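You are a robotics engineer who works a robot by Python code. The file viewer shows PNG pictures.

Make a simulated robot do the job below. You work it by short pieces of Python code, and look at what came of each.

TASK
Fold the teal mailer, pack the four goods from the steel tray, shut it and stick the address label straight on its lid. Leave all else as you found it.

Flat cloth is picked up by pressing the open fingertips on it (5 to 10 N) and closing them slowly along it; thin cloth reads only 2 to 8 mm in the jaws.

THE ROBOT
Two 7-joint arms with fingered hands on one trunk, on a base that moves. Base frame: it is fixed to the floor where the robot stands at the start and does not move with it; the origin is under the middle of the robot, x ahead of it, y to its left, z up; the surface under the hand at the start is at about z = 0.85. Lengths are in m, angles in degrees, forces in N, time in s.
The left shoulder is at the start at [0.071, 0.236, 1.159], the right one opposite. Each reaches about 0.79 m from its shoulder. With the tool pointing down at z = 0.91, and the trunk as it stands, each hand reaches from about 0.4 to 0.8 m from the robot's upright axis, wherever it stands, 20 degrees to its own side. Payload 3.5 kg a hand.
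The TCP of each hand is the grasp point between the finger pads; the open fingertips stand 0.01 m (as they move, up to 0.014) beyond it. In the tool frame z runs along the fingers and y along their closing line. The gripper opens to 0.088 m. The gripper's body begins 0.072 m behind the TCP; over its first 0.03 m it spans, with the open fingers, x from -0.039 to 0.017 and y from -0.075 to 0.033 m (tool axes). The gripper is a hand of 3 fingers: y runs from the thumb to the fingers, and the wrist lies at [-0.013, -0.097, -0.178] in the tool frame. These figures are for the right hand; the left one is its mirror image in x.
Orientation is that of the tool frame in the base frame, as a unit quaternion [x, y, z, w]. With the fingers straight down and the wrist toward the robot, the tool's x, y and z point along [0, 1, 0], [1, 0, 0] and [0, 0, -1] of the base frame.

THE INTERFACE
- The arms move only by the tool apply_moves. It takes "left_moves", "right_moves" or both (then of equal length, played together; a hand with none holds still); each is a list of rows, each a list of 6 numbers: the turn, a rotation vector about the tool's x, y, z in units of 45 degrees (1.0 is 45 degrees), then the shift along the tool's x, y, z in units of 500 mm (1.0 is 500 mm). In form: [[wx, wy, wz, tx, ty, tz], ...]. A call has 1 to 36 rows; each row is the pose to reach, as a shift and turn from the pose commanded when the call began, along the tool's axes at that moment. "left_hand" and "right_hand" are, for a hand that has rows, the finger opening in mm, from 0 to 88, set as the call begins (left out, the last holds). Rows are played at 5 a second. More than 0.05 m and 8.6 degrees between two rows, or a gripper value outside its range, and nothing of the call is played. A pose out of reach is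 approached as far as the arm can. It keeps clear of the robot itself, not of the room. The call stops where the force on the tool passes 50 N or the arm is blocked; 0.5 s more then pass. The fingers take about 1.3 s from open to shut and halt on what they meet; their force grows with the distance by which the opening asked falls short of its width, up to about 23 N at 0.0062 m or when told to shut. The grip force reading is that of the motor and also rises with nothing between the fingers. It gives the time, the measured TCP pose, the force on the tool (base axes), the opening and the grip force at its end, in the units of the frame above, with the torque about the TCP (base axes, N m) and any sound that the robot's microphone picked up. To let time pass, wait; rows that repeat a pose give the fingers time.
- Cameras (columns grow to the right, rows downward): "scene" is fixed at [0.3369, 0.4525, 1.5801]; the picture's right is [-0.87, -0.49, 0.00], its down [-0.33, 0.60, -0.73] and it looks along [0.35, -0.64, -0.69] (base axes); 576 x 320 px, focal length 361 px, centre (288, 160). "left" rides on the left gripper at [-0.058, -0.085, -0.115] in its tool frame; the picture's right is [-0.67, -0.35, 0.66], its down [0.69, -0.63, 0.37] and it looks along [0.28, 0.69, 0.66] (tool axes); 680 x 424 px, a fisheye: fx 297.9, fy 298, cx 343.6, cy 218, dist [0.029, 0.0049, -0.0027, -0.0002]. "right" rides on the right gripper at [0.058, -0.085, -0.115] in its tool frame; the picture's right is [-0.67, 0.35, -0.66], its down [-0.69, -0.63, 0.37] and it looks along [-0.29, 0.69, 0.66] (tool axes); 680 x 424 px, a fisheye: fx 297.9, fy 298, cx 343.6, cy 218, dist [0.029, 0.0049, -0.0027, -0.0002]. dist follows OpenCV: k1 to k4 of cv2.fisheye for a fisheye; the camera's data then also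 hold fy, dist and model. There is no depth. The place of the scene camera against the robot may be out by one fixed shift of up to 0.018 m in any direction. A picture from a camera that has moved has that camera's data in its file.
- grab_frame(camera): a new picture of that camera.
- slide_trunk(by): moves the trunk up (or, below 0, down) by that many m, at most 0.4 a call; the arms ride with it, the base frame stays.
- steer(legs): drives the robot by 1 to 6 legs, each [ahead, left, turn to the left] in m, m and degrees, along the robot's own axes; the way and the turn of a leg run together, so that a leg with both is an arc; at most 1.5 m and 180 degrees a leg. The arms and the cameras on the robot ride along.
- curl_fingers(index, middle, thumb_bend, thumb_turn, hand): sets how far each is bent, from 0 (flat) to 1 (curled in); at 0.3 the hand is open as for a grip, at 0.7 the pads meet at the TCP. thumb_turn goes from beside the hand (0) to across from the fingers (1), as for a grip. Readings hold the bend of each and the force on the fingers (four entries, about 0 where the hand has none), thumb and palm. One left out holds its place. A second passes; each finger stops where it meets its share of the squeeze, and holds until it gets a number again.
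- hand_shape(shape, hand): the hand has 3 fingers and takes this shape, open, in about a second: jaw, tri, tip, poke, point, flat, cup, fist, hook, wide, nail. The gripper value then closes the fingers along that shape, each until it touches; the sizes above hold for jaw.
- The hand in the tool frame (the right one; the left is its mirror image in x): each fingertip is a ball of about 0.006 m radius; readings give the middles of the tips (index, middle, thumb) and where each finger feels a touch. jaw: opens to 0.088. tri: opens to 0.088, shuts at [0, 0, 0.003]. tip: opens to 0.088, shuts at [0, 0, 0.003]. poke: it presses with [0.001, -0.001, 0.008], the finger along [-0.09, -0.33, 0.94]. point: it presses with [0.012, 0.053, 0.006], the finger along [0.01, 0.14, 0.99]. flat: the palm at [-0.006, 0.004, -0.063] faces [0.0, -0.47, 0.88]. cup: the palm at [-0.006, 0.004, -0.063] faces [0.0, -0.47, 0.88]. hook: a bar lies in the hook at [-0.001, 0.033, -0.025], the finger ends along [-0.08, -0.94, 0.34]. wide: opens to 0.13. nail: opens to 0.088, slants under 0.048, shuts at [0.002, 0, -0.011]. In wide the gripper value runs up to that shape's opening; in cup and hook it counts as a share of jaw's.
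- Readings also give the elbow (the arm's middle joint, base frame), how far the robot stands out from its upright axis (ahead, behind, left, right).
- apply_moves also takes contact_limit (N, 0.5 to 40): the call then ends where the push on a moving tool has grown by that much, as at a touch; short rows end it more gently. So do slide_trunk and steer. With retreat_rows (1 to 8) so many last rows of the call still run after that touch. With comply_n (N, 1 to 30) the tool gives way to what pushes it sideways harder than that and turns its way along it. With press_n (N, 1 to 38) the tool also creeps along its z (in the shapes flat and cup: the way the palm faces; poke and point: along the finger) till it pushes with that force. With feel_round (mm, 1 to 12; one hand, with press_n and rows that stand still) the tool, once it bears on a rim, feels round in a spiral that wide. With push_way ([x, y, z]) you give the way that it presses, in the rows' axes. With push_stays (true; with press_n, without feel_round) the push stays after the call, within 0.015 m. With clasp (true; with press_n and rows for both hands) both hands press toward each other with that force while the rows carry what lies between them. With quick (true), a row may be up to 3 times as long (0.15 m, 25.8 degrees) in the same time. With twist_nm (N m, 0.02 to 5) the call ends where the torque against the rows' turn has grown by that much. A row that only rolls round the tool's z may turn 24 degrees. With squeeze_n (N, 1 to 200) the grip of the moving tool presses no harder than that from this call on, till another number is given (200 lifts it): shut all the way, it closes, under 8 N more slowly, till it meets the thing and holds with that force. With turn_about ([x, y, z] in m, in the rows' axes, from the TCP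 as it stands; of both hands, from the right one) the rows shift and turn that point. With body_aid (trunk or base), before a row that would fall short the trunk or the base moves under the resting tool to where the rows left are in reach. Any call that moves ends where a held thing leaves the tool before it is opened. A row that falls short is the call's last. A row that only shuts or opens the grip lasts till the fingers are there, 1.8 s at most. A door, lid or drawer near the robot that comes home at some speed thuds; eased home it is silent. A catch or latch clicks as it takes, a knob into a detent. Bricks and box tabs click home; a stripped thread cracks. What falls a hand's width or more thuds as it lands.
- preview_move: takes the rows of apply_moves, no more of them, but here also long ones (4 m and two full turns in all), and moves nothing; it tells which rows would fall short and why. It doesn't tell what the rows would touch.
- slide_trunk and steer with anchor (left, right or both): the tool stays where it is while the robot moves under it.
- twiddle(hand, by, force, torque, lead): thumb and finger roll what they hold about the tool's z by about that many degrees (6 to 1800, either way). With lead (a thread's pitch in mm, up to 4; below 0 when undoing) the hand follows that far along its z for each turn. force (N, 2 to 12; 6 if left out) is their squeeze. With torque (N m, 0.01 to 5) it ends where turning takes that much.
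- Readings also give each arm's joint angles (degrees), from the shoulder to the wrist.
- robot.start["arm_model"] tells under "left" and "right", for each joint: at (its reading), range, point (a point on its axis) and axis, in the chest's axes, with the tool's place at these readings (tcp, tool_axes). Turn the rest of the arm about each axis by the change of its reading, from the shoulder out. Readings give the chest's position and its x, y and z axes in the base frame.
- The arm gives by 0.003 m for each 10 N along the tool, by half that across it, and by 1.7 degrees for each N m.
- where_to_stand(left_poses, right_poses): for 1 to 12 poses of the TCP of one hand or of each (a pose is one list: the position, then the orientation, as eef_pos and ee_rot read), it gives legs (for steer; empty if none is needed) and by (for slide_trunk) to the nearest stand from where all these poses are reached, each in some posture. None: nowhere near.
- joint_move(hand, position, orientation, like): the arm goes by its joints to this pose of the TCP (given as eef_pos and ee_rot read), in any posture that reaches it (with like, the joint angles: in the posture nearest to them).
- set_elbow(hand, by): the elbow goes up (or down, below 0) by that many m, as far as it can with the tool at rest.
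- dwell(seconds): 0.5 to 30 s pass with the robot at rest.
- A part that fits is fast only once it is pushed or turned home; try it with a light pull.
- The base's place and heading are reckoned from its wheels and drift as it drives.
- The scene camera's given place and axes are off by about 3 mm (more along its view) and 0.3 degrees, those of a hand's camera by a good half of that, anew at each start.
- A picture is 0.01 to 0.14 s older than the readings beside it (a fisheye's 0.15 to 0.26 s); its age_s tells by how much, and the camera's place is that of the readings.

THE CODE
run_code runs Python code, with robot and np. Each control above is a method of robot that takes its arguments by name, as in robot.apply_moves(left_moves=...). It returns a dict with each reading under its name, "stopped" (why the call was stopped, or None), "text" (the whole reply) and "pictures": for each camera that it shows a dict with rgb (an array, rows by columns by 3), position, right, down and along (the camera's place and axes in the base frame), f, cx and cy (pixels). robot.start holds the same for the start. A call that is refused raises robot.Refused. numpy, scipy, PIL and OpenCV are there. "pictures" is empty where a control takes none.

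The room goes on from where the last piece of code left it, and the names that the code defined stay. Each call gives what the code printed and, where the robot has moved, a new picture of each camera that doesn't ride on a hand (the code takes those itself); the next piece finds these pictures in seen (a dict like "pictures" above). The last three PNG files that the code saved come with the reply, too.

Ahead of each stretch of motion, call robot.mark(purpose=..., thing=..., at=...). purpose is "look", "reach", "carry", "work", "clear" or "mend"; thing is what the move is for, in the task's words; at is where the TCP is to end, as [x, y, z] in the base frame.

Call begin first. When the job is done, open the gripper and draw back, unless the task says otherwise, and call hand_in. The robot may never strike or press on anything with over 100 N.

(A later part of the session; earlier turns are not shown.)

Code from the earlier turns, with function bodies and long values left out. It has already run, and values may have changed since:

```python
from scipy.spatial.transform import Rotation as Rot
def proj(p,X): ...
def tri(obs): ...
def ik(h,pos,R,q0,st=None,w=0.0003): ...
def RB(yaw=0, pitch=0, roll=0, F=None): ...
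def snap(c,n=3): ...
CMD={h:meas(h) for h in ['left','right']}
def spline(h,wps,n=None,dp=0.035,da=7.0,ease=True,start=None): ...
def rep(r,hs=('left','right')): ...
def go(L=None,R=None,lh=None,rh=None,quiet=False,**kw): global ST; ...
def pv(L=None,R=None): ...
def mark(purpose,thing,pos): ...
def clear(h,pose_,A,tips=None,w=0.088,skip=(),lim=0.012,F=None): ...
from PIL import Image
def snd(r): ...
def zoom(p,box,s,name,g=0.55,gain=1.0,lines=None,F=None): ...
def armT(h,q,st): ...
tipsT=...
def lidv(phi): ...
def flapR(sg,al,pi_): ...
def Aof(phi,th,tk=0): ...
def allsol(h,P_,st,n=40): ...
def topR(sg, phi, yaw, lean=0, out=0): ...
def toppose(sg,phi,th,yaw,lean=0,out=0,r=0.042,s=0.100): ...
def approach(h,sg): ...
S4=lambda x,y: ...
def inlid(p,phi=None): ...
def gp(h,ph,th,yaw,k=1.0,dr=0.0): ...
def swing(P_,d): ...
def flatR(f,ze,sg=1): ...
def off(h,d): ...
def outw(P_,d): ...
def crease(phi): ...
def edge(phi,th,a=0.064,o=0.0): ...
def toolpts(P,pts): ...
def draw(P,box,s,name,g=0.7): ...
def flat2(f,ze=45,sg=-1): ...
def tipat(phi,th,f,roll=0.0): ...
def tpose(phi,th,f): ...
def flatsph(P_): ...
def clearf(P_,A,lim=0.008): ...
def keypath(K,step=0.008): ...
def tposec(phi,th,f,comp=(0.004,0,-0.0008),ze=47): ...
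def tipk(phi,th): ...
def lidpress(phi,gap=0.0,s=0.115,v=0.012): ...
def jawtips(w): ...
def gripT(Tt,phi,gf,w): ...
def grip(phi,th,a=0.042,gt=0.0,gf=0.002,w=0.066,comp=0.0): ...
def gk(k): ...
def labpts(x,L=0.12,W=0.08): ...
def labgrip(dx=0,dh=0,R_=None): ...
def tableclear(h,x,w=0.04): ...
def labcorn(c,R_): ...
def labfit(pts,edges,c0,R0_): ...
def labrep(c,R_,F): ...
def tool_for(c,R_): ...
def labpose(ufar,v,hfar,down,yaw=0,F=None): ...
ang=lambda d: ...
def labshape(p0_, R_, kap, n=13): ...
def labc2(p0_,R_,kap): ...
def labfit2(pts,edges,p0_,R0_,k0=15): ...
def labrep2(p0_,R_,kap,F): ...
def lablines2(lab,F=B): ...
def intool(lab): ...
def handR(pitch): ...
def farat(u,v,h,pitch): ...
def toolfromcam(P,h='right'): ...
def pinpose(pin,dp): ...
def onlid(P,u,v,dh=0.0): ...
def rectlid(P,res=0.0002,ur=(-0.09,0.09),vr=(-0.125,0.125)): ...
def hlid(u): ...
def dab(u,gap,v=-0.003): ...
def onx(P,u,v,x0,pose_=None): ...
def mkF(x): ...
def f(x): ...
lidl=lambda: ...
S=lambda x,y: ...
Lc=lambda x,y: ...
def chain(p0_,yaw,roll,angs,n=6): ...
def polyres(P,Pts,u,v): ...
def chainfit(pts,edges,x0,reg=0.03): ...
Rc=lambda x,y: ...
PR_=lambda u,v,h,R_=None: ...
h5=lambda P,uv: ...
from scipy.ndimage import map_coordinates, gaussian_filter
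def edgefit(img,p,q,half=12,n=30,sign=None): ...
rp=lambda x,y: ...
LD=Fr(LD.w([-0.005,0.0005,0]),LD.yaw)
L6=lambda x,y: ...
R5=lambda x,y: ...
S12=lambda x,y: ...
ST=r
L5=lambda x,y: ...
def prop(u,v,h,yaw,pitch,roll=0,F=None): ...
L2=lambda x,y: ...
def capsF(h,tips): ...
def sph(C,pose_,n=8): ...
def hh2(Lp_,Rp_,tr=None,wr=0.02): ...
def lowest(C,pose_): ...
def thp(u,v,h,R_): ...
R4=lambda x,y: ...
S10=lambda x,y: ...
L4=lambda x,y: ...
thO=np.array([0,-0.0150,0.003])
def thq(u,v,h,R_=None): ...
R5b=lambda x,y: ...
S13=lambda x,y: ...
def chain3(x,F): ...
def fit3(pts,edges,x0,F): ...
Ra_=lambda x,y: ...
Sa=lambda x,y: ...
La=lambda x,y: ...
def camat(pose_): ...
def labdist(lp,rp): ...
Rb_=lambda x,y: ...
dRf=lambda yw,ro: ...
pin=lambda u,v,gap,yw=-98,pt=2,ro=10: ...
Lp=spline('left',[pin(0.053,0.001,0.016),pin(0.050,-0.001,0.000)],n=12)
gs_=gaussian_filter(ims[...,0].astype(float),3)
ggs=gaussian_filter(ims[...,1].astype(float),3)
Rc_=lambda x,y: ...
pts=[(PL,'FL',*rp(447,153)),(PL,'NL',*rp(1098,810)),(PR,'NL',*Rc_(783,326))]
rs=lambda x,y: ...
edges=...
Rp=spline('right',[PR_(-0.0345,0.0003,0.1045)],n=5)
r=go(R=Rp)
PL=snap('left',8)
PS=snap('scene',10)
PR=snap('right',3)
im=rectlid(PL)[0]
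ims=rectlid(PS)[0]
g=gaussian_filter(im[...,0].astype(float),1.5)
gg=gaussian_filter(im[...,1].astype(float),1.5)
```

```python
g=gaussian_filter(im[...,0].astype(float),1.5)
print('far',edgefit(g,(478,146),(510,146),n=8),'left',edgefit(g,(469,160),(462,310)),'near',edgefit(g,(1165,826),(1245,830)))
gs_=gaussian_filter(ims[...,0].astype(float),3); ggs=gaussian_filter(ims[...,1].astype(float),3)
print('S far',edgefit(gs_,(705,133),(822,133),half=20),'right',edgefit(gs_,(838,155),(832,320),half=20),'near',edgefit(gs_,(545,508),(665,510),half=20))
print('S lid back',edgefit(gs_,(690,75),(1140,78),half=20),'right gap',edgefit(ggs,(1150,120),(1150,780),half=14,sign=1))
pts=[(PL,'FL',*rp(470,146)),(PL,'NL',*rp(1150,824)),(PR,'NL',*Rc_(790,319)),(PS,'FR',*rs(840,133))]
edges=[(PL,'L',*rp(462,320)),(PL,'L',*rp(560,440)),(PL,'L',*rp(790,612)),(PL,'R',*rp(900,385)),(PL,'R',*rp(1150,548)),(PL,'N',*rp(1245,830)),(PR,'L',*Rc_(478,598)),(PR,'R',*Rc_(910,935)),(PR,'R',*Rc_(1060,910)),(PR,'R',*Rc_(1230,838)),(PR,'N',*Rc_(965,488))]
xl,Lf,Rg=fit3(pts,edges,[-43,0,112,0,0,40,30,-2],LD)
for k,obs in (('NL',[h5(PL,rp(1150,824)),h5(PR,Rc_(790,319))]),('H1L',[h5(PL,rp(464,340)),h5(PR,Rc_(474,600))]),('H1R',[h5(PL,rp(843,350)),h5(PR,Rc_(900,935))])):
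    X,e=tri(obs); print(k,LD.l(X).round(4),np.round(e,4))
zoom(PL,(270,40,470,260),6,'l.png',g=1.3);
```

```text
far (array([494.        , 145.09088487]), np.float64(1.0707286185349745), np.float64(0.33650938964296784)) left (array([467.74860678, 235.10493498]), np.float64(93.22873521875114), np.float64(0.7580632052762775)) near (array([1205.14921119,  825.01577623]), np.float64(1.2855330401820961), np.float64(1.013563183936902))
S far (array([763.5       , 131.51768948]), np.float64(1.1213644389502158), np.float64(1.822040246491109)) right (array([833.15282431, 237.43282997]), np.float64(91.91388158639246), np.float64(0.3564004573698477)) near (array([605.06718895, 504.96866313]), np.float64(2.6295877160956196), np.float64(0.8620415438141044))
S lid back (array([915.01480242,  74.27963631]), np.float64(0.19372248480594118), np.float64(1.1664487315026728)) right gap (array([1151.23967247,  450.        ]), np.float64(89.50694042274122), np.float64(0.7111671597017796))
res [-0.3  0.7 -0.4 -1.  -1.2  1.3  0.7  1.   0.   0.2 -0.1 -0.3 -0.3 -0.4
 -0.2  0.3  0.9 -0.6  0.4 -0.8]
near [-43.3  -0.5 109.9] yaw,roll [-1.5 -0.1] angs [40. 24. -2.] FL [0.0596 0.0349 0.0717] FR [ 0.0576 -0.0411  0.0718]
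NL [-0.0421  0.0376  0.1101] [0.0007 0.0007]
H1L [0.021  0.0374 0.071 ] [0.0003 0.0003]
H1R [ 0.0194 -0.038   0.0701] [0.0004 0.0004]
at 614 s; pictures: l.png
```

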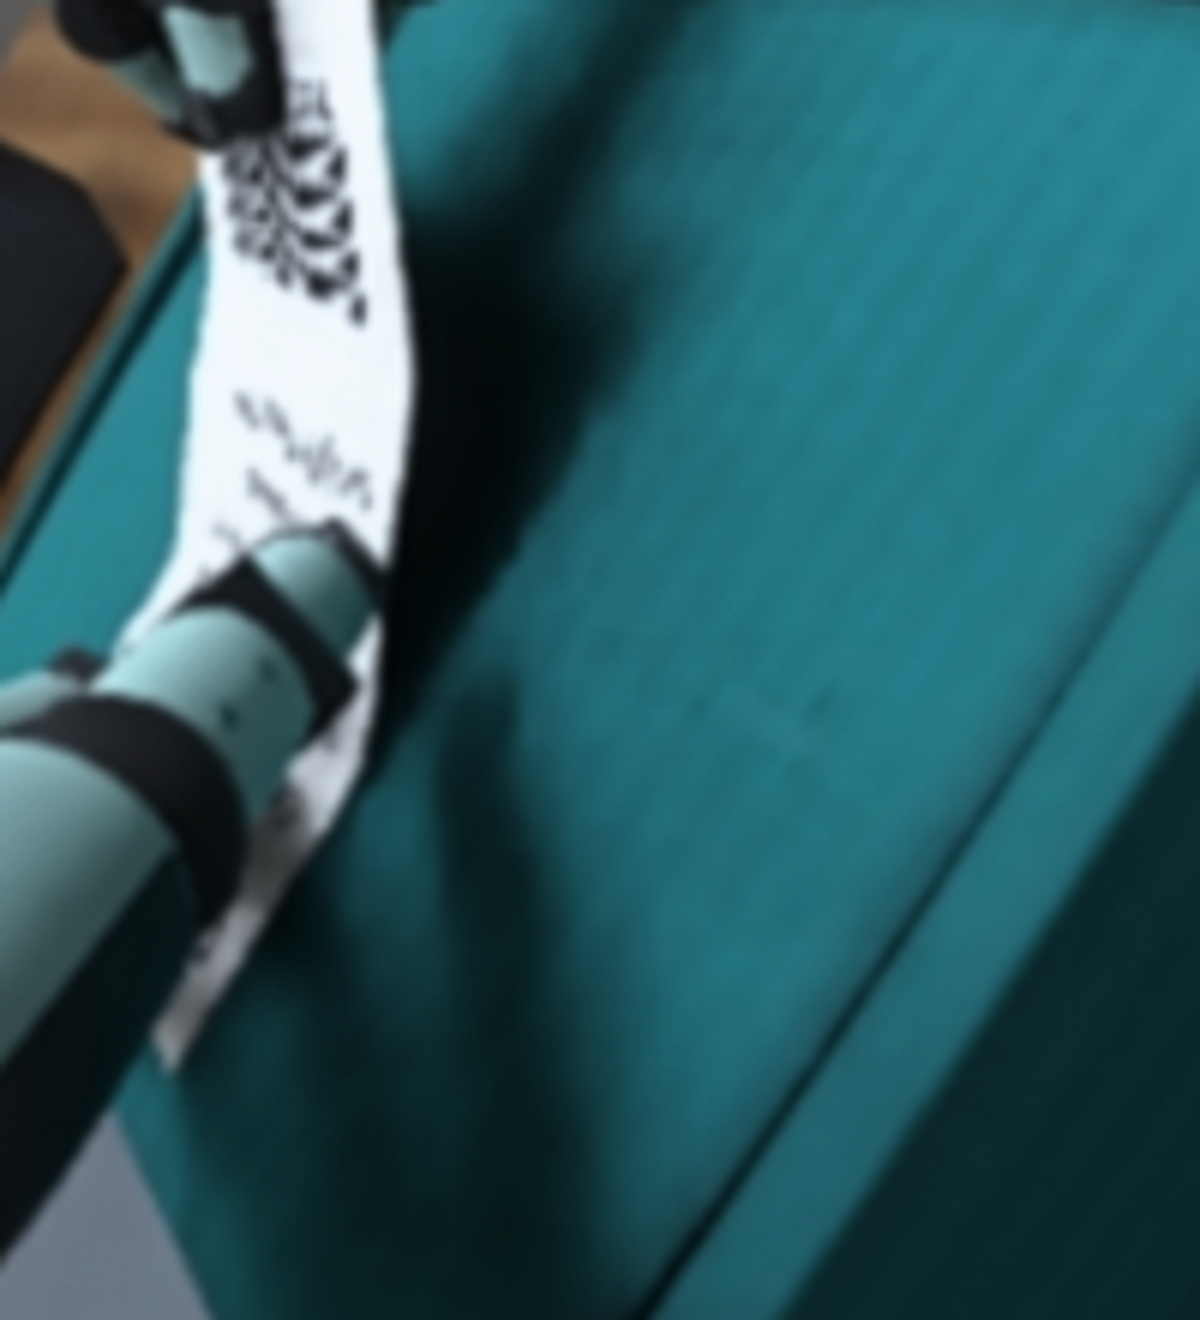

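```python
Rp=spline('right',[PR_(-0.0330,-0.0006,0.1035,dRf(0.6,0)@CMD['right'][1])],n=2); Rp+=[Rp[-1]]*5
Lp=spline('left',[pin(0.050,0.001,-0.0085)],n=5); Lp+=[Lp[-1]]*2
mark('work','address label',Lp[-1][0])
r=go(L=Lp,R=Rp); snd(r); print(tipsT('left',LD))
PL=snap('left',8); PS=snap('scene',10); PR=snap('right',3)
im=rectlid(PL)[0]; ims=rectlid(PS)[0]; Image.fromarray(im).save('rect.png'); Image.fromarray(ims).save('s.png')
```

```text
L tcp [0.059  0.0842 0.0487] err [-1.  -0.8  2.4] F [ 0.  -2.1  6.4] w 0.0802 g 0.1 ff [2.3, 3.7, 0.0, 0.0, 0.0, 0.0] 
   tips [[0.0347, 0.0062, 0.0738], [0.0518, -0.0051, 0.0744], [0.0124, 0.0449, 0.085]] q [62, 35, -58, 66, 122, -71, -58] elb [-0.19  0.33  0.26]
R tcp [-0.0298 -0.0046  0.1036] err [-0.2 -0.1  0.1] F [-1.4  1.3  0.5] w 0.0 g 20.6 ff [11.6, 9.0, 0.0, 0.1, 20.7, 0.0] 
   tips [[-0.0264, 0.0007, 0.1048], [-0.0254, -0.0143, 0.1039], [-0.0299, -0.0039, 0.0984]] q [6, 4, -49, 101, -78, -61, 105] elb [-0.4  -0.26  0.07]
t 616.0 | left_touch: [[-0.0098, 0.0819, -0.0183], [0.0089, 0.0907, -0.0159], -] | right_touch: [[0.0047, -0.0013, 0.002], [-0.0096, -0.0011, 0.0031], [0.0003, -0.0009, 0.0032]] | left joints allow a turn about the tool's z of: [50.0, -190.0] | right joints allow a turn about the tool's z of: [20.0, -270.0]
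[[ 0.0313  0.0103  0.0738]
 [ 0.0484 -0.0009  0.0744]
 [ 0.0088  0.049   0.085 ]]
at 616 s; pictures: scene, rect.png, s.png
```

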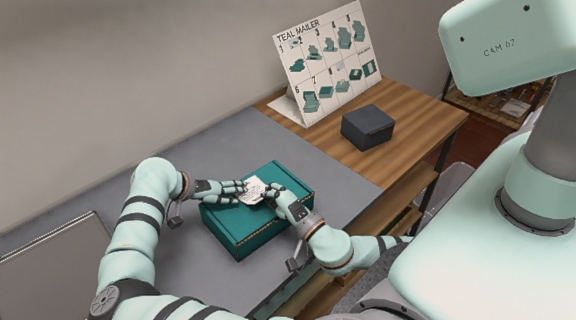

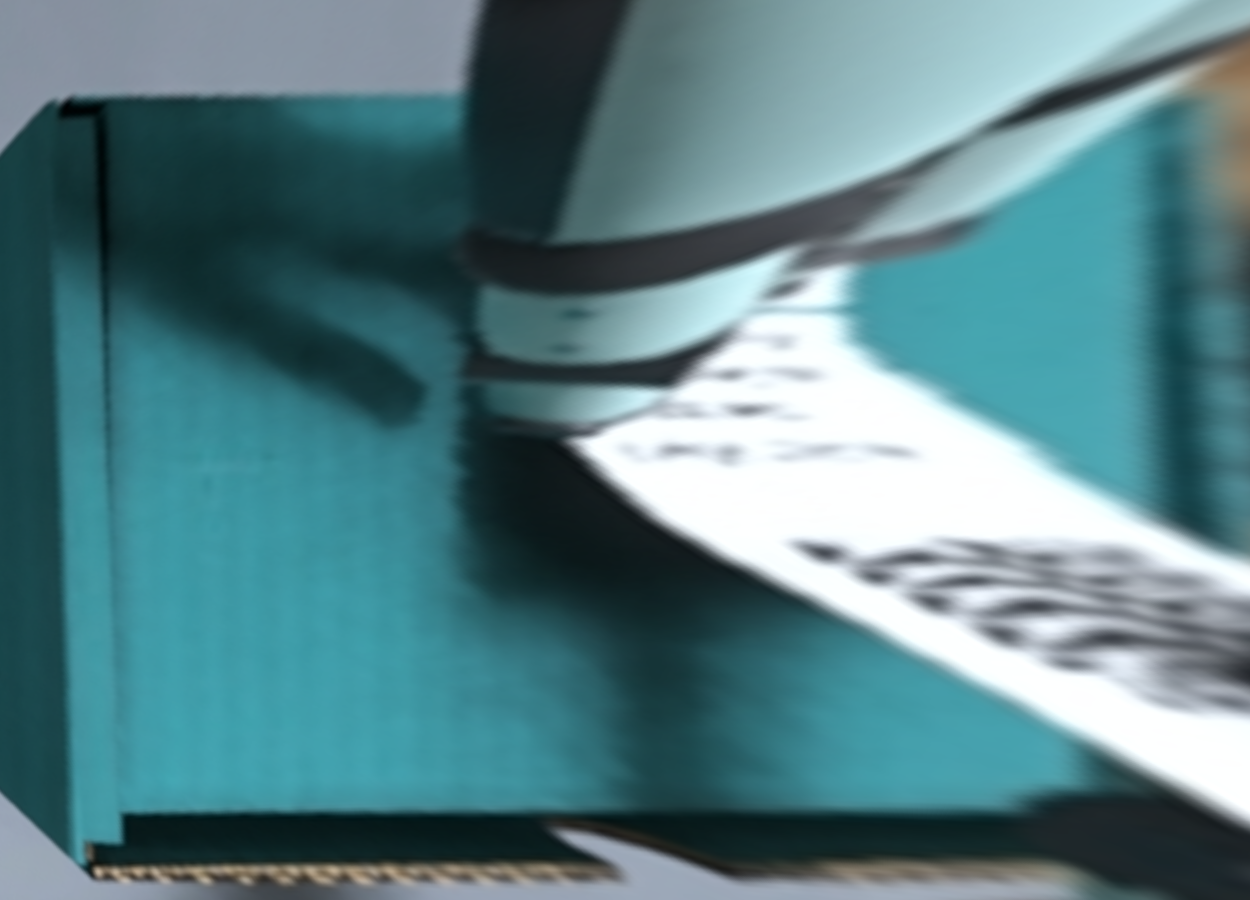

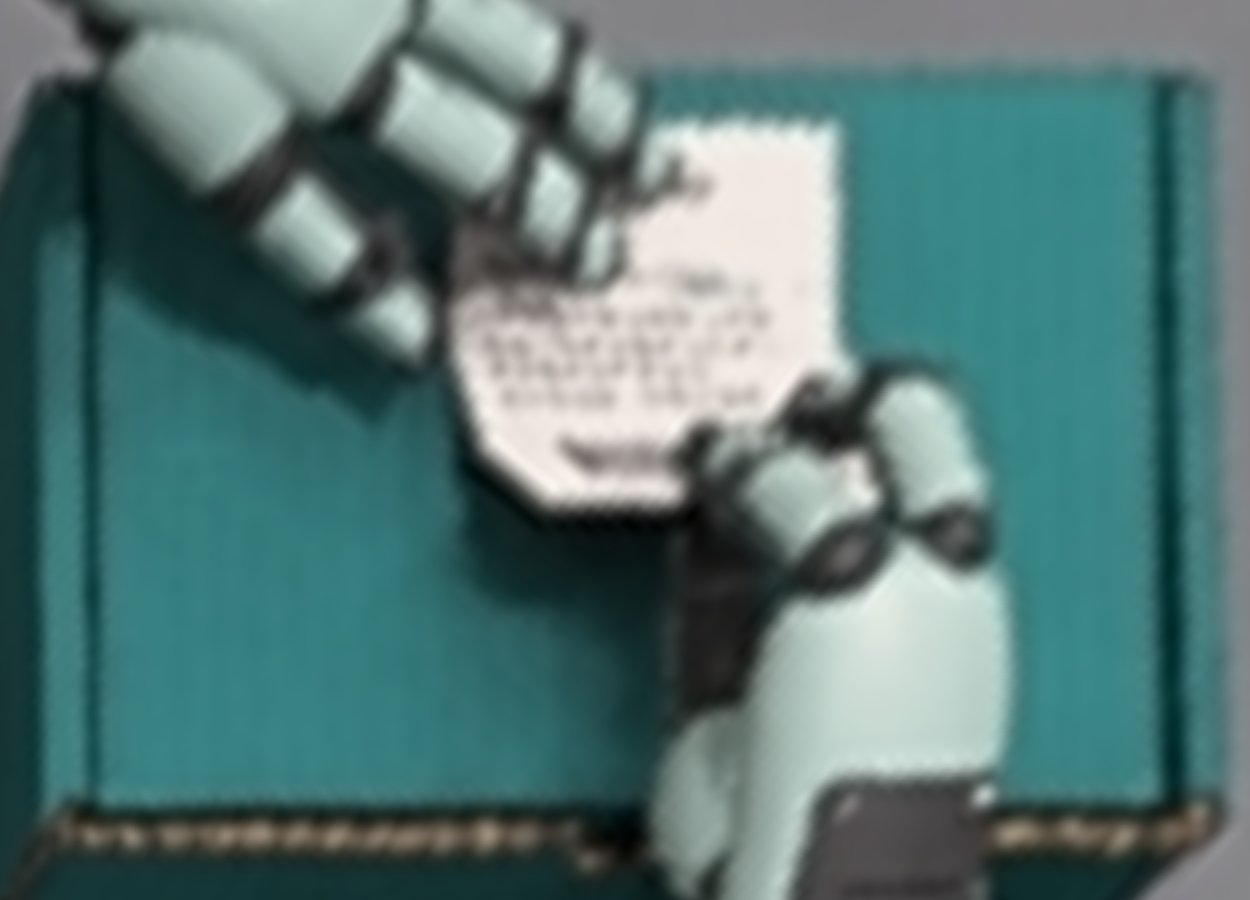

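```python
Rn=CMD['right'][1]; t0=LD.l(CMD['right'][0]+Rn@thO); print(t0.round(4))
def pit(d): return LD.R@Rot.from_euler('y',d,degrees=True).as_matrix()@LD.R.T@Rn
def thr(u,h,d): R_=pit(d); return (LD.w([u,t0[1],h])-R_@thO,R_)
print((LD.R.T@pit(36))[:,2].round(2))
W=[thr(t0[0]-0.004,t0[2]+0.002,6),thr(t0[0]-0.011,t0[2]+0.003,22),thr(t0[0]-0.018,t0[2]+0.003,36)]
Rp=[CMD['right']]*2+spline('right',W,n=12)
Lp=spline('left',[pin(0.050,0.0015,-0.0125)],n=2); Lp+=[Lp[-1]]*12
qR=np.array(ST['right_joint angles'])
for b in Rp[3::3]+Rp[-1:]:
    qR,e3,e4=ik('right',*b,qR,ST); print(qR.round(),round(e3,1),round(e4,1),tableclear('right',b),hh2(Lp[-1],b,None,0.016),clear('right',b,Aof(-1.8,88,90),w=0.016,lim=0.02))
r=pv(Lp,Rp)
```

```text
[-0.0363 -0.0002  0.0886]
[ 0.5   0.05 -0.86]
[  5.   3. -47. 104. -72. -59.  99.] 0.0 0.0 ('wrist', 63) (54, 'thb', 'f0tip') {'lid/thb': 18, 'lid/thtip': 20}
[  5.   0. -45. 109. -55. -61.  83.] 0.0 0.0 ('thtip', 79) (53, 'thb', 'f0tip') {}
[  5.  -3. -42. 113. -38. -68.  70.] 0.0 0.0 ('thtip', 81) (52, 'thb', 'f0tip') {}
[  5.  -8. -39. 115. -27. -76.  62.] 0.0 0.0 ('thtip', 82) (51, 'thb', 'f0tip') {}
[  5.  -9. -38. 115. -24. -78.  60.] 0.0 0.0 ('thtip', 83) (51, 'thb', 'f0tip') {}
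preview: every row is in reach
left fingertips at the last pose, as now bent (base frame): [[0.71, 0.005, 0.917], [0.723, -0.012, 0.918], [0.703, 0.049, 0.929]]
right fingertips at the last pose, as now bent (base frame): [[0.641, 0.023, 0.952], [0.636, 0.009, 0.95], [0.633, 0.021, 0.949]]
at 616 s; pictures: scene
```

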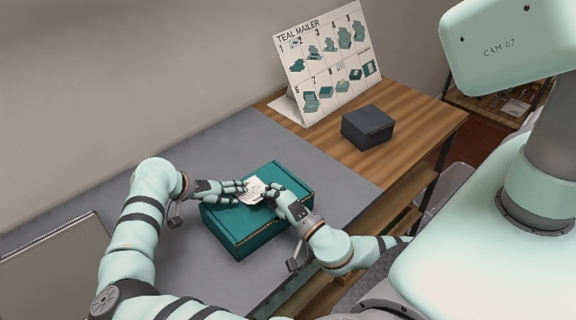

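```python
mark('clear','address label',Rp[-1][0])
r=go(L=Lp,R=Rp,rh=17); snd(r); print(tipsT('right',LD))
PL=snap('left',5); PS=snap('scene',8); PR=snap('right',3)
ims=rectlid(PS)[0]; Image.fromarray(ims).save('s.png')
zoom(PL,(250,0,480,260),5,'l.png',g=1.0)
zoom(PR,(130,130,400,380),5,'r.png',g=0.7);
```

```text
L tcp [0.0586 0.0846 0.0481] err [-1.4 -0.9  5.8] F [-1.5 -1.9 13.5] w 0.0802 g 0.0 ff [6.7, 7.1, 0.0, 0.0, 0.0, 0.0] 
   tips [[0.0344, 0.0089, 0.0723], [0.0527, -0.0033, 0.0722], [0.0118, 0.0464, 0.0854]] q [61, 35, -57, 65, 124, -71, -59] elb [-0.19  0.34  0.26]
R tcp [-0.0399 -0.0032  0.1008] err [-0.4  1.2 -0.9] F [-0.1  0.1 -0.1] w 0.0187 g 0.1 ff [0.1, 0.0, 0.0, 0.0, 0.0, 0.1] 
   tips [[-0.026, 0.0016, 0.1058], [-0.0256, -0.0132, 0.104], [-0.0531, -0.003, 0.0907]] q [10, -4, -42, 116, -19, -86, 68] elb [-0.38 -0.21  0.07]
t 619.3 | left_touch: [[-0.01, 0.0796, -0.0155], [0.0084, 0.089, -0.0127], -] | left joints allow a turn about the tool's z of: [50.0, -130.0] | right joints allow a turn about the tool's z of: [0.0, -360.0]
[[-0.0294  0.0055  0.1058]
 [-0.029  -0.0093  0.104 ]
 [-0.0564  0.0008  0.0907]]
at 619 s; pictures: scene, s.png, l.png, r.png
```

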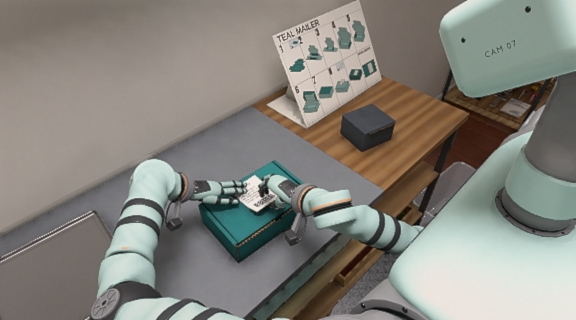

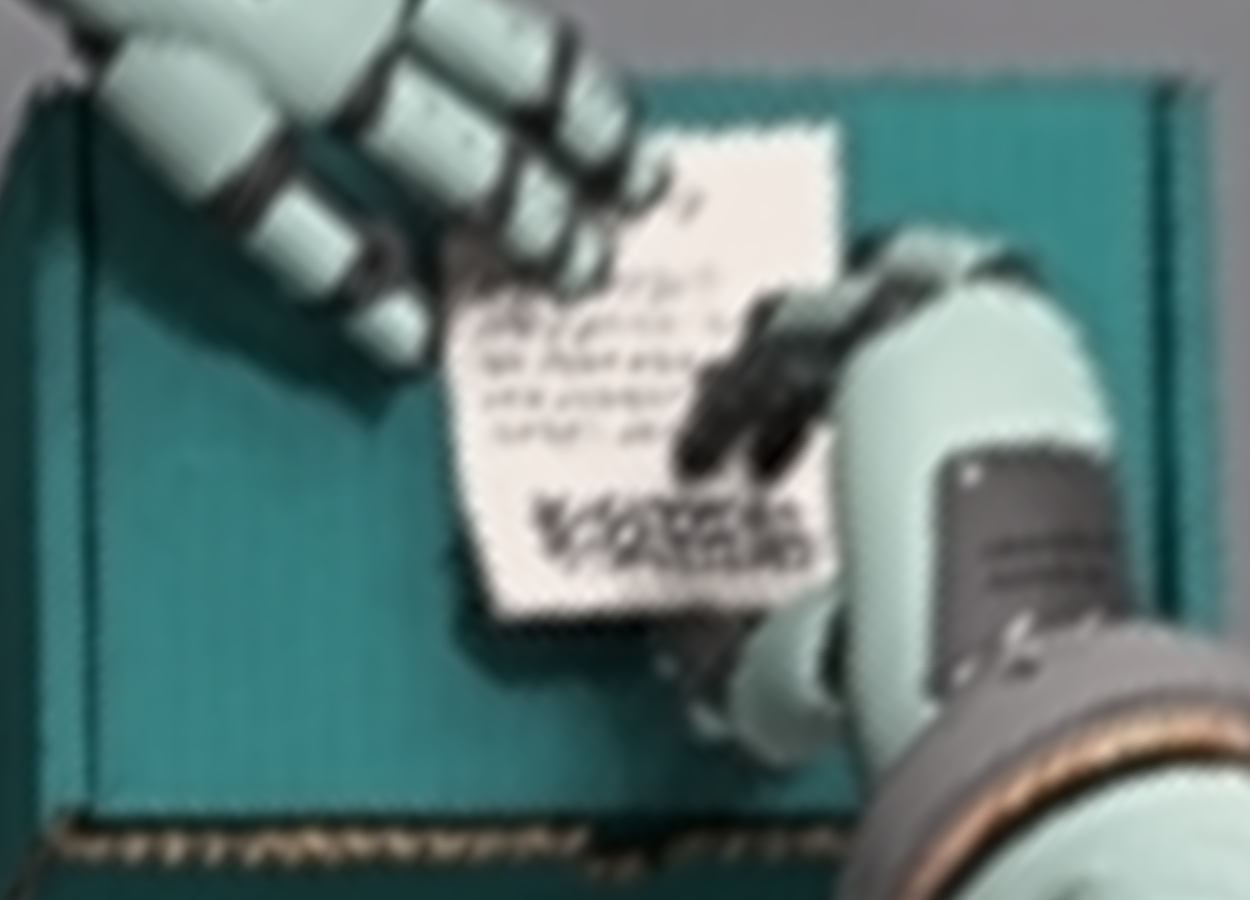

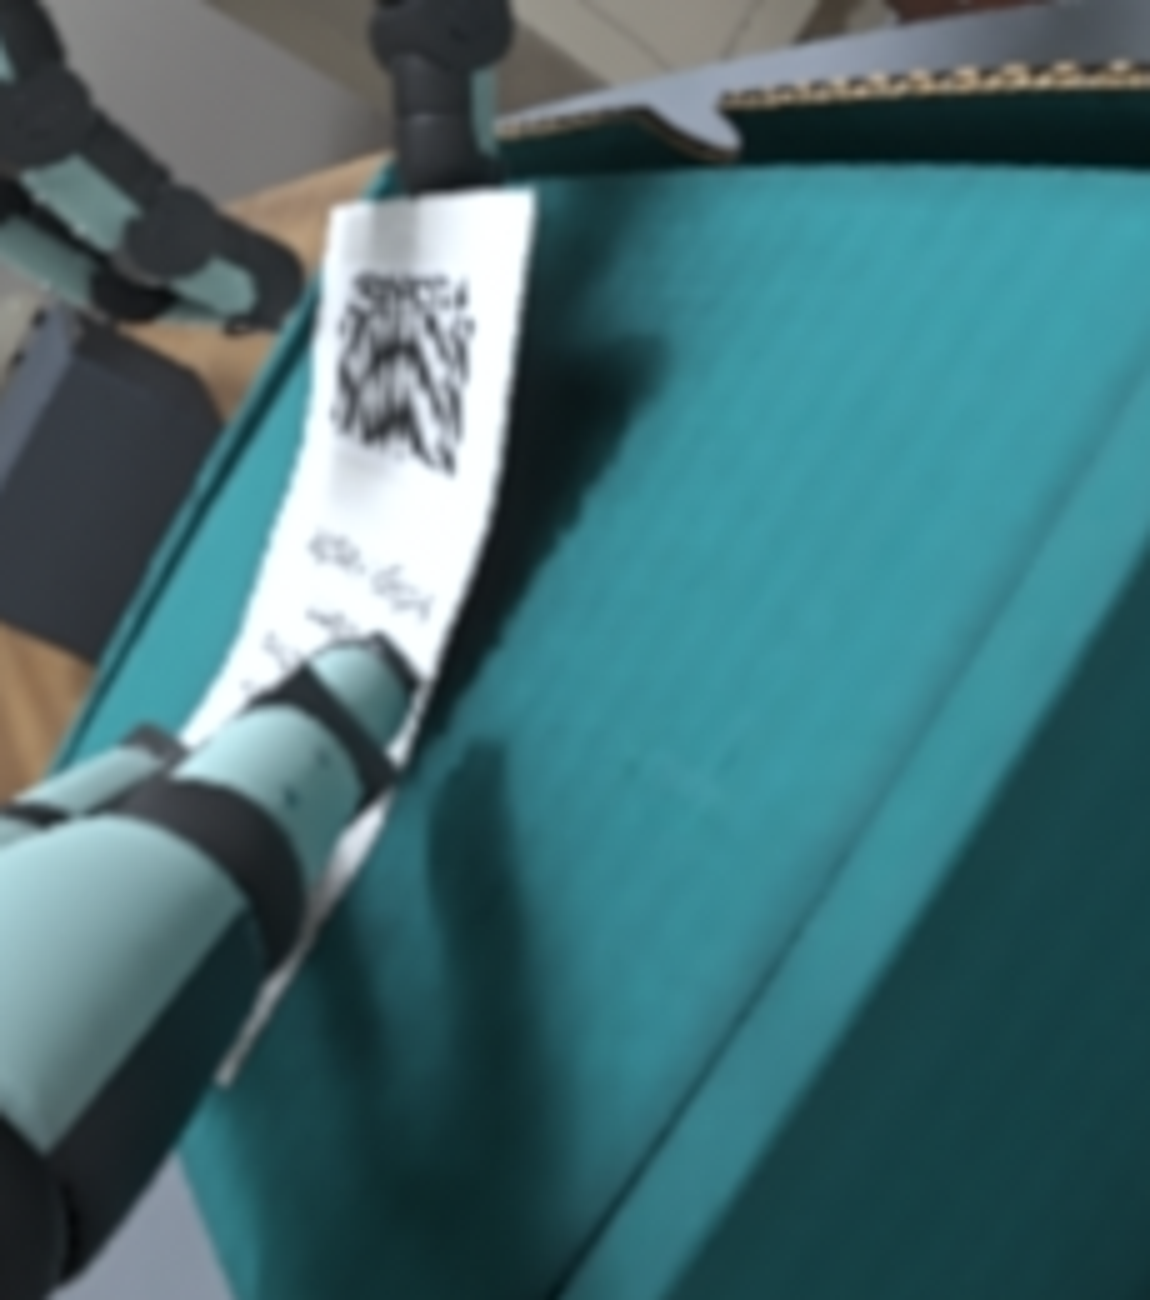

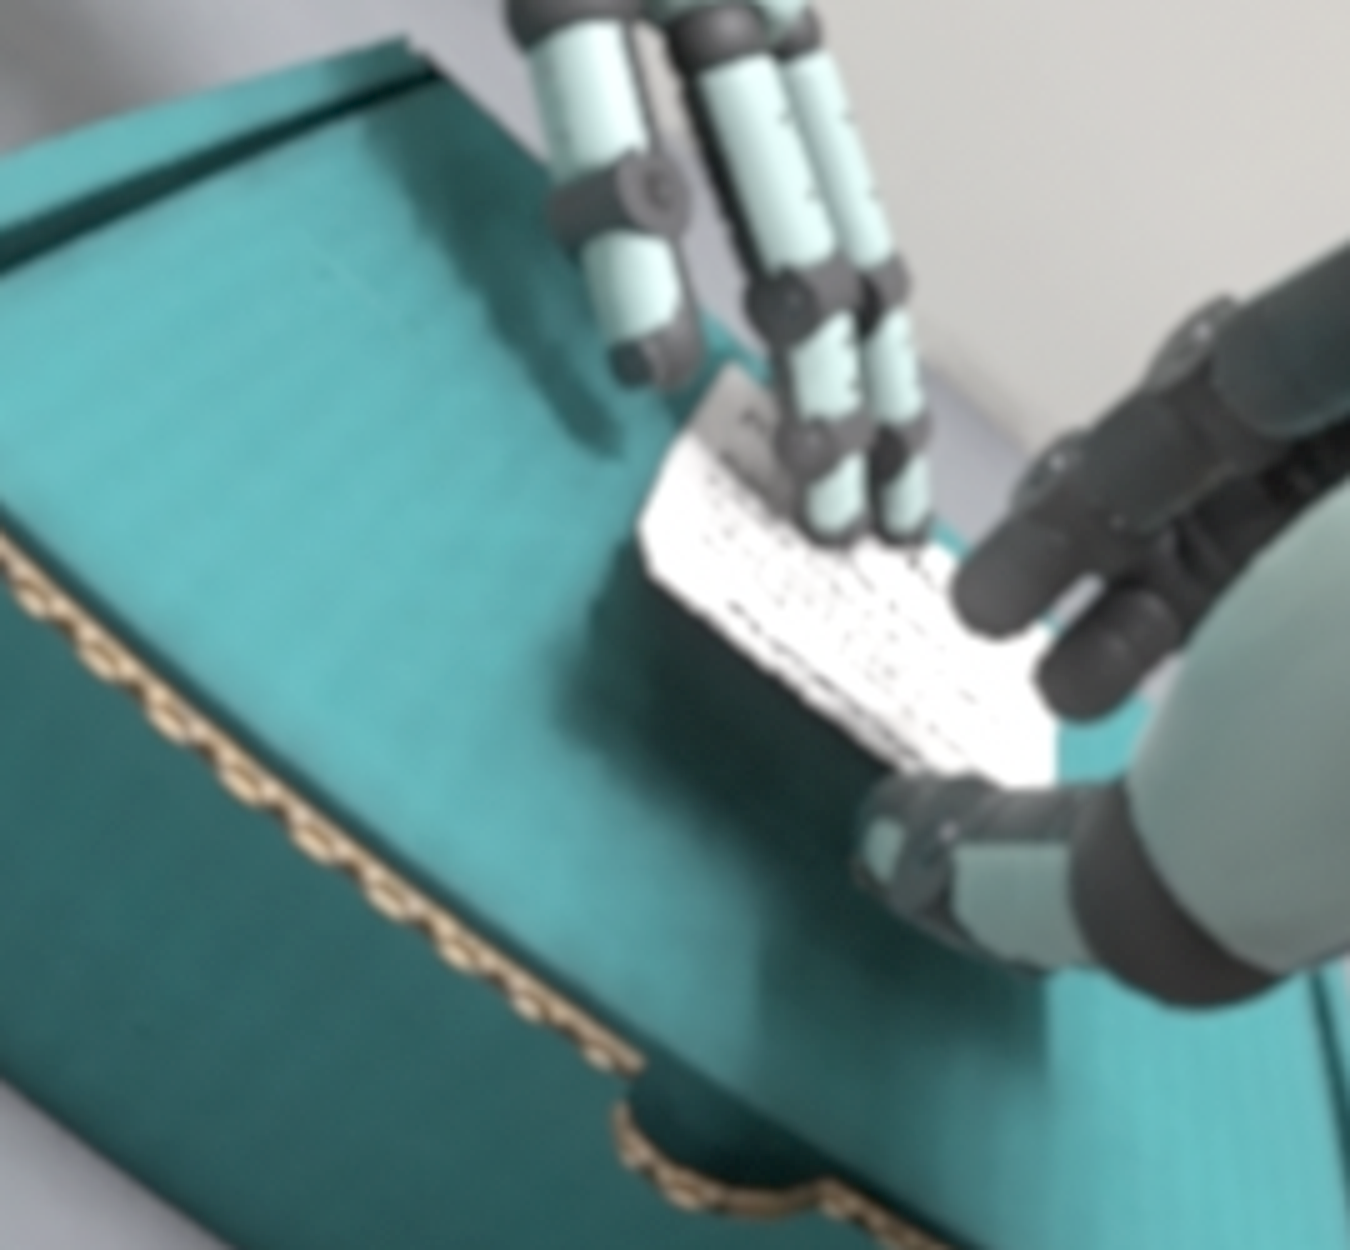

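```python
PR=snap('right',8); PL=snap('left',8); PS=snap('scene',14)
imr=rectlid(PR)[0]; im=rectlid(PL)[0]; ims=rectlid(PS)[0]
Image.fromarray(imr).save('r.png'); Image.fromarray(im).save('rect.png')
gs_=gaussian_filter(ims[...,0].astype(float),3); ggs=gaussian_filter(ims[...,1].astype(float),3)
print('S far',edgefit(gs_,(675,131),(822,123),half=20),'right',edgefit(gs_,(836,140),(838,240),half=20),'near',edgefit(gs_,(515,616),(770,606),half=20))
print('S lid back',edgefit(gs_,(660,75),(1140,75),half=20),'left gap',edgefit(ggs,(98,330),(100,790),half=12,sign=-1),'right gap',edgefit(ggs,(1150,120),(1156,600),half=14,sign=1),'front',edgefit(ggs,(120,815),(560,815),half=14,sign=-1))
print(LD.l(PR['position']),LD.l(PL['position']))
```

```text
S far (array([748.6366782 , 129.51146183]), np.float64(-3.058630359965259), np.float64(1.6617255807488371)) right (array([838.07393642, 189.97852127]), np.float64(87.84981562351642), np.float64(0.9059196414773145)) near (array([642.40734351, 608.63725943]), np.float64(-2.1796078555320864), np.float64(1.3966692869611645))
S lid back (array([900.        ,  75.17702202]), np.float64(-0.1788726365392934), np.float64(1.2594444514209424)) left gap (array([ 98.2370918 , 560.00331699]), np.float64(89.5420128480313), np.float64(0.5166153253485755)) right gap (array([1151.31260144,  360.02109248]), np.float64(89.15947454165246), np.float64(0.5395841345968717)) front (array([340.        , 812.11520156]), np.float64(-0.5558164225138118), np.float64(0.8236710653564827))
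[-0.17619934  0.05151299  0.1621    ] [-0.01079836  0.19112504  0.1456    ]
at 619 s; pictures: r.png, rect.png
```

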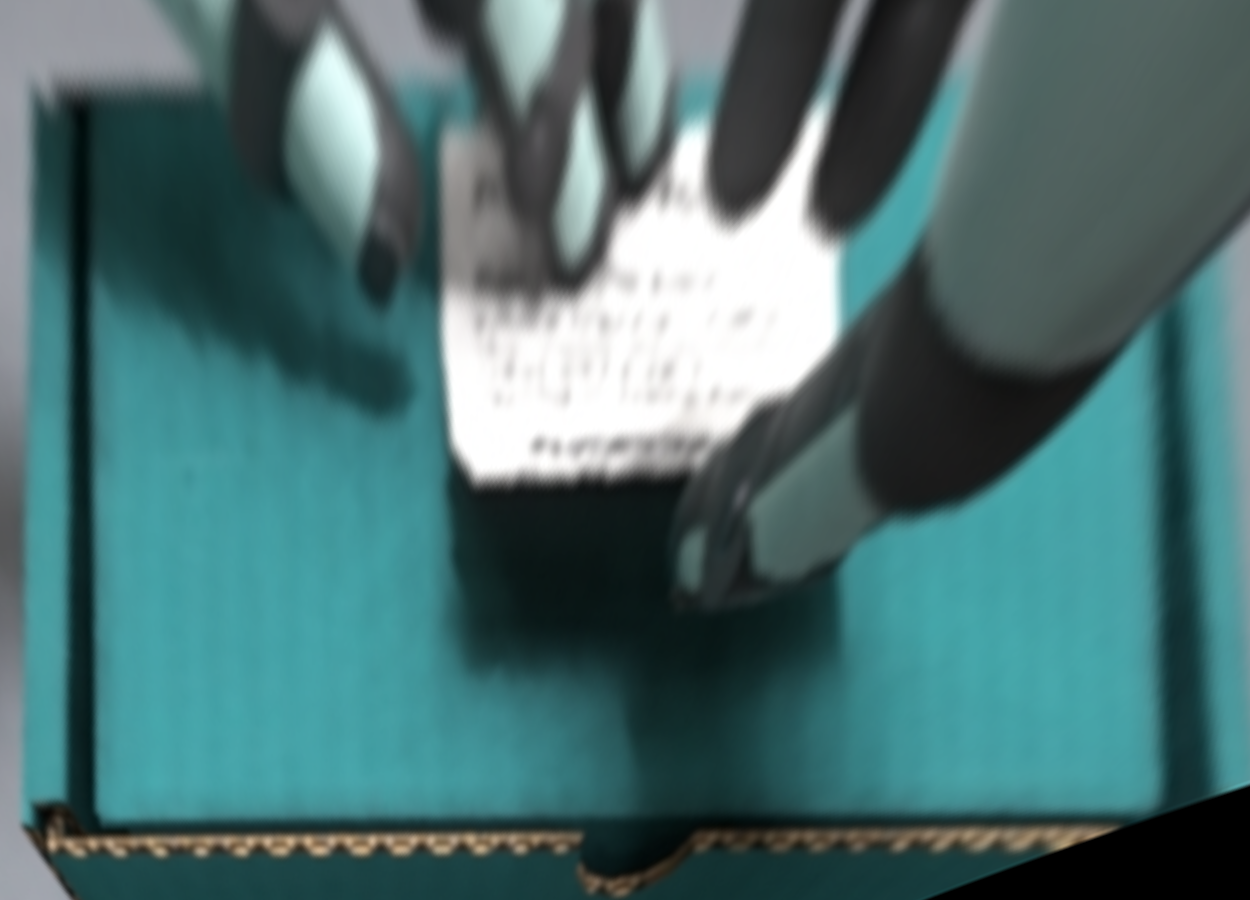

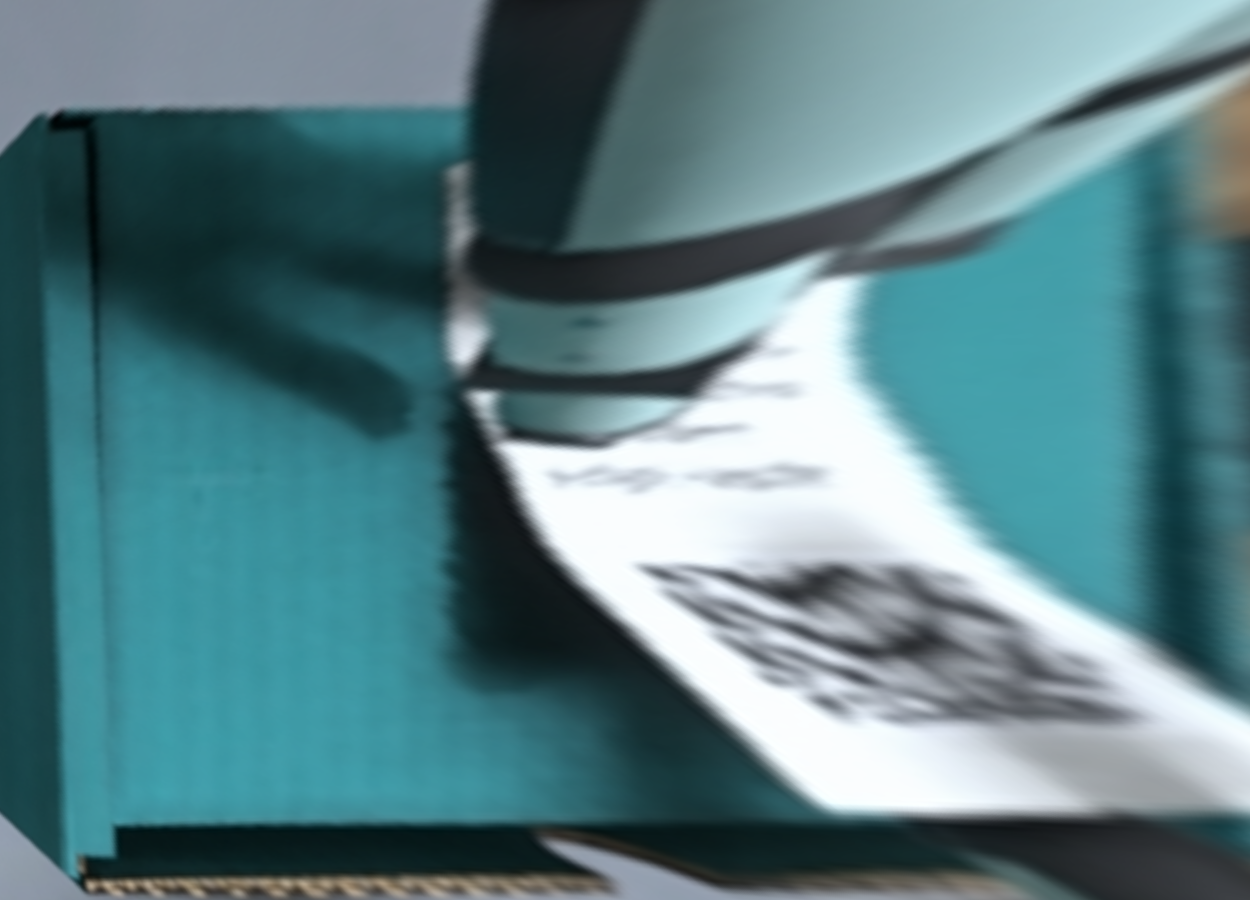

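```python
t0=LD.l(CMD['right'][0]+CMD['right'][1]@thO); Rn=CMD['right'][1]
W=[(LD.w([t0[0]-0.016,t0[1],t0[2]+0.003])-Rn@thO,Rn),(LD.w([-0.068,-0.030,0.135]),RB(8,30,0,F=LD)),(LD.w([-0.060,-0.120,0.170]),RB(22,28,0,F=LD)),(LD.w([-0.050,-0.200,0.180]),RB(35,26,0,F=LD))]
Rp=spline('right',W[:1],n=4,ease=False); Rp+=spline('right',W[1:],start=Rp[-1],dp=0.028)
qR=np.array(ST['right_joint angles'])
for b in Rp[3::2]+Rp[-1:]:
    qR,e3,e4=ik('right',*b,qR,ST); print(LD.l(b[0]).round(3),qR.round(),round(e3,1),round(e4,1),tableclear('right',b),hh2(CMD['left'],b,None,0.018),armT('right',qR,ST)[1:])
r=pv(R=Rp)
```

```text
[-0.059 -0.001  0.105] [  8.  -4. -43. 118. -20. -86.  69.] 0.0 0.0 ('thtip', 86) (62, 'thb', 'f0tip') (array([-0.427, -0.18 ,  0.074]), array([-0.252,  0.003,  0.209]))
[-0.067 -0.022  0.129] [  8.   1. -41. 127. -10. -89.  60.] 0.0 0.0 ('thtip', 110) (92, 'thb', 'f0tip') (array([-0.425, -0.202,  0.072]), array([-0.26 , -0.031,  0.234]))
[-0.067 -0.058  0.15 ] [  9.   7. -34. 136.   6. -91.  52.] 0.0 0.0 ('thtip', 131) (125, 'f0', 'f0tip') (array([-0.416, -0.237,  0.073]), array([-0.256, -0.084,  0.257]))
[-0.062 -0.103  0.166] [ 10.  16. -23. 141.  27. -92.  47.] 0.0 0.0 ('thtip', 148) (157, 'f0', 'f0tip') (array([-0.406, -0.291,  0.084]), array([-0.247, -0.149,  0.277]))
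[-0.057 -0.147  0.175] [ 10.  28. -11. 142.  46. -86.  41.] 0.0 0.0 ('thtip', 157) (189, 'f0', 'f0tip') (array([-0.406, -0.353,  0.107]), array([-0.235, -0.211,  0.288]))
[-0.052 -0.185  0.179] [  8.  37.  -2. 138.  62. -78.  31.] 0.0 0.0 ('thtip', 162) (216, 'f1', 'f0tip') (array([-0.417, -0.397,  0.132]), array([-0.221, -0.264,  0.296]))
[-0.05 -0.2   0.18] [  7.  40.   1. 136.  68. -75.  26.] 0.0 0.0 ('thtip', 163) (227, 'f1', 'f0tip') (array([-0.422, -0.411,  0.141]), array([-0.216, -0.285,  0.297]))
preview: every row is in reach
right fingertips at the last pose, as now bent (base frame): [[0.575, -0.157, 1.036], [0.58, -0.172, 1.035], [0.55, -0.169, 1.024]]
at 619 s; pictures: scene
```

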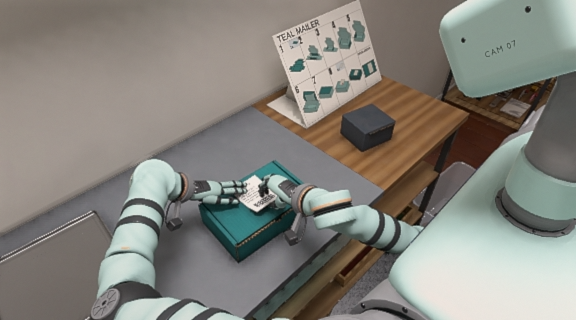

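```python
Rp=spline('right',W[:1],n=4,ease=False); Rp+=spline('right',[(LD.w([-0.064,-0.030,0.135]),RB(8,30,0,F=LD))],start=Rp[-1],n=4)
mark('clear','address label',Rp[-1][0])
r=go(R=Rp); snd(r); rep(r,['left'])
PR=snap('right',5); PL=snap('left',6); PS=snap('scene',12)
imr=rectlid(PR)[0]; im=rectlid(PL)[0]; ims=rectlid(PS)[0]
Image.fromarray(imr).save('r.png'); Image.fromarray(im).save('rect.png'); Image.fromarray(ims).save('s.png')
```

```text
R tcp [-0.0625 -0.0345  0.1346] err [-1.8 -0.8 -0.4] F [ 0.3 -0.6  0.8] w 0.0187 g 0.1 ff [0.1, 0.1, 0.0, 0.0, 0.0, 0.1] 
   tips [[-0.0493, -0.0277, 0.1393], [-0.0471, -0.0425, 0.1382], [-0.0755, -0.0365, 0.1246]] q [14, 7, -43, 130, -2, -96, 66] elb [-0.35 -0.27  0.08]
t 622.1 | left_touch: [[-0.01, 0.0806, -0.0171], [0.0079, 0.0882, -0.0125], -] | right joints allow a turn about the tool's z of: [20.0, -330.0]
L tcp [0.0587 0.0842 0.0478] err [-1.3 -1.3  5.5] F [-2.4 -2.4 13.9] w 0.0802 g 0.1 ff [5.1, 8.2, 0.0, 0.0, 0.1, 0.1] 
   tips [[0.0345, 0.0085, 0.0718], [0.0517, -0.0033, 0.0732], [0.012, 0.0459, 0.0851]] q [61, 34, -57, 65, 124, -71, -59] elb [-0.19  0.34  0.26]
t 622.1 | left_touch: [[-0.01, 0.0806, -0.0171], [0.0079, 0.0882, -0.0125], -] | right joints allow a turn about the tool's z of: [20.0, -330.0]
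at 622 s; pictures: scene, r.png, rect.png, s.png
```

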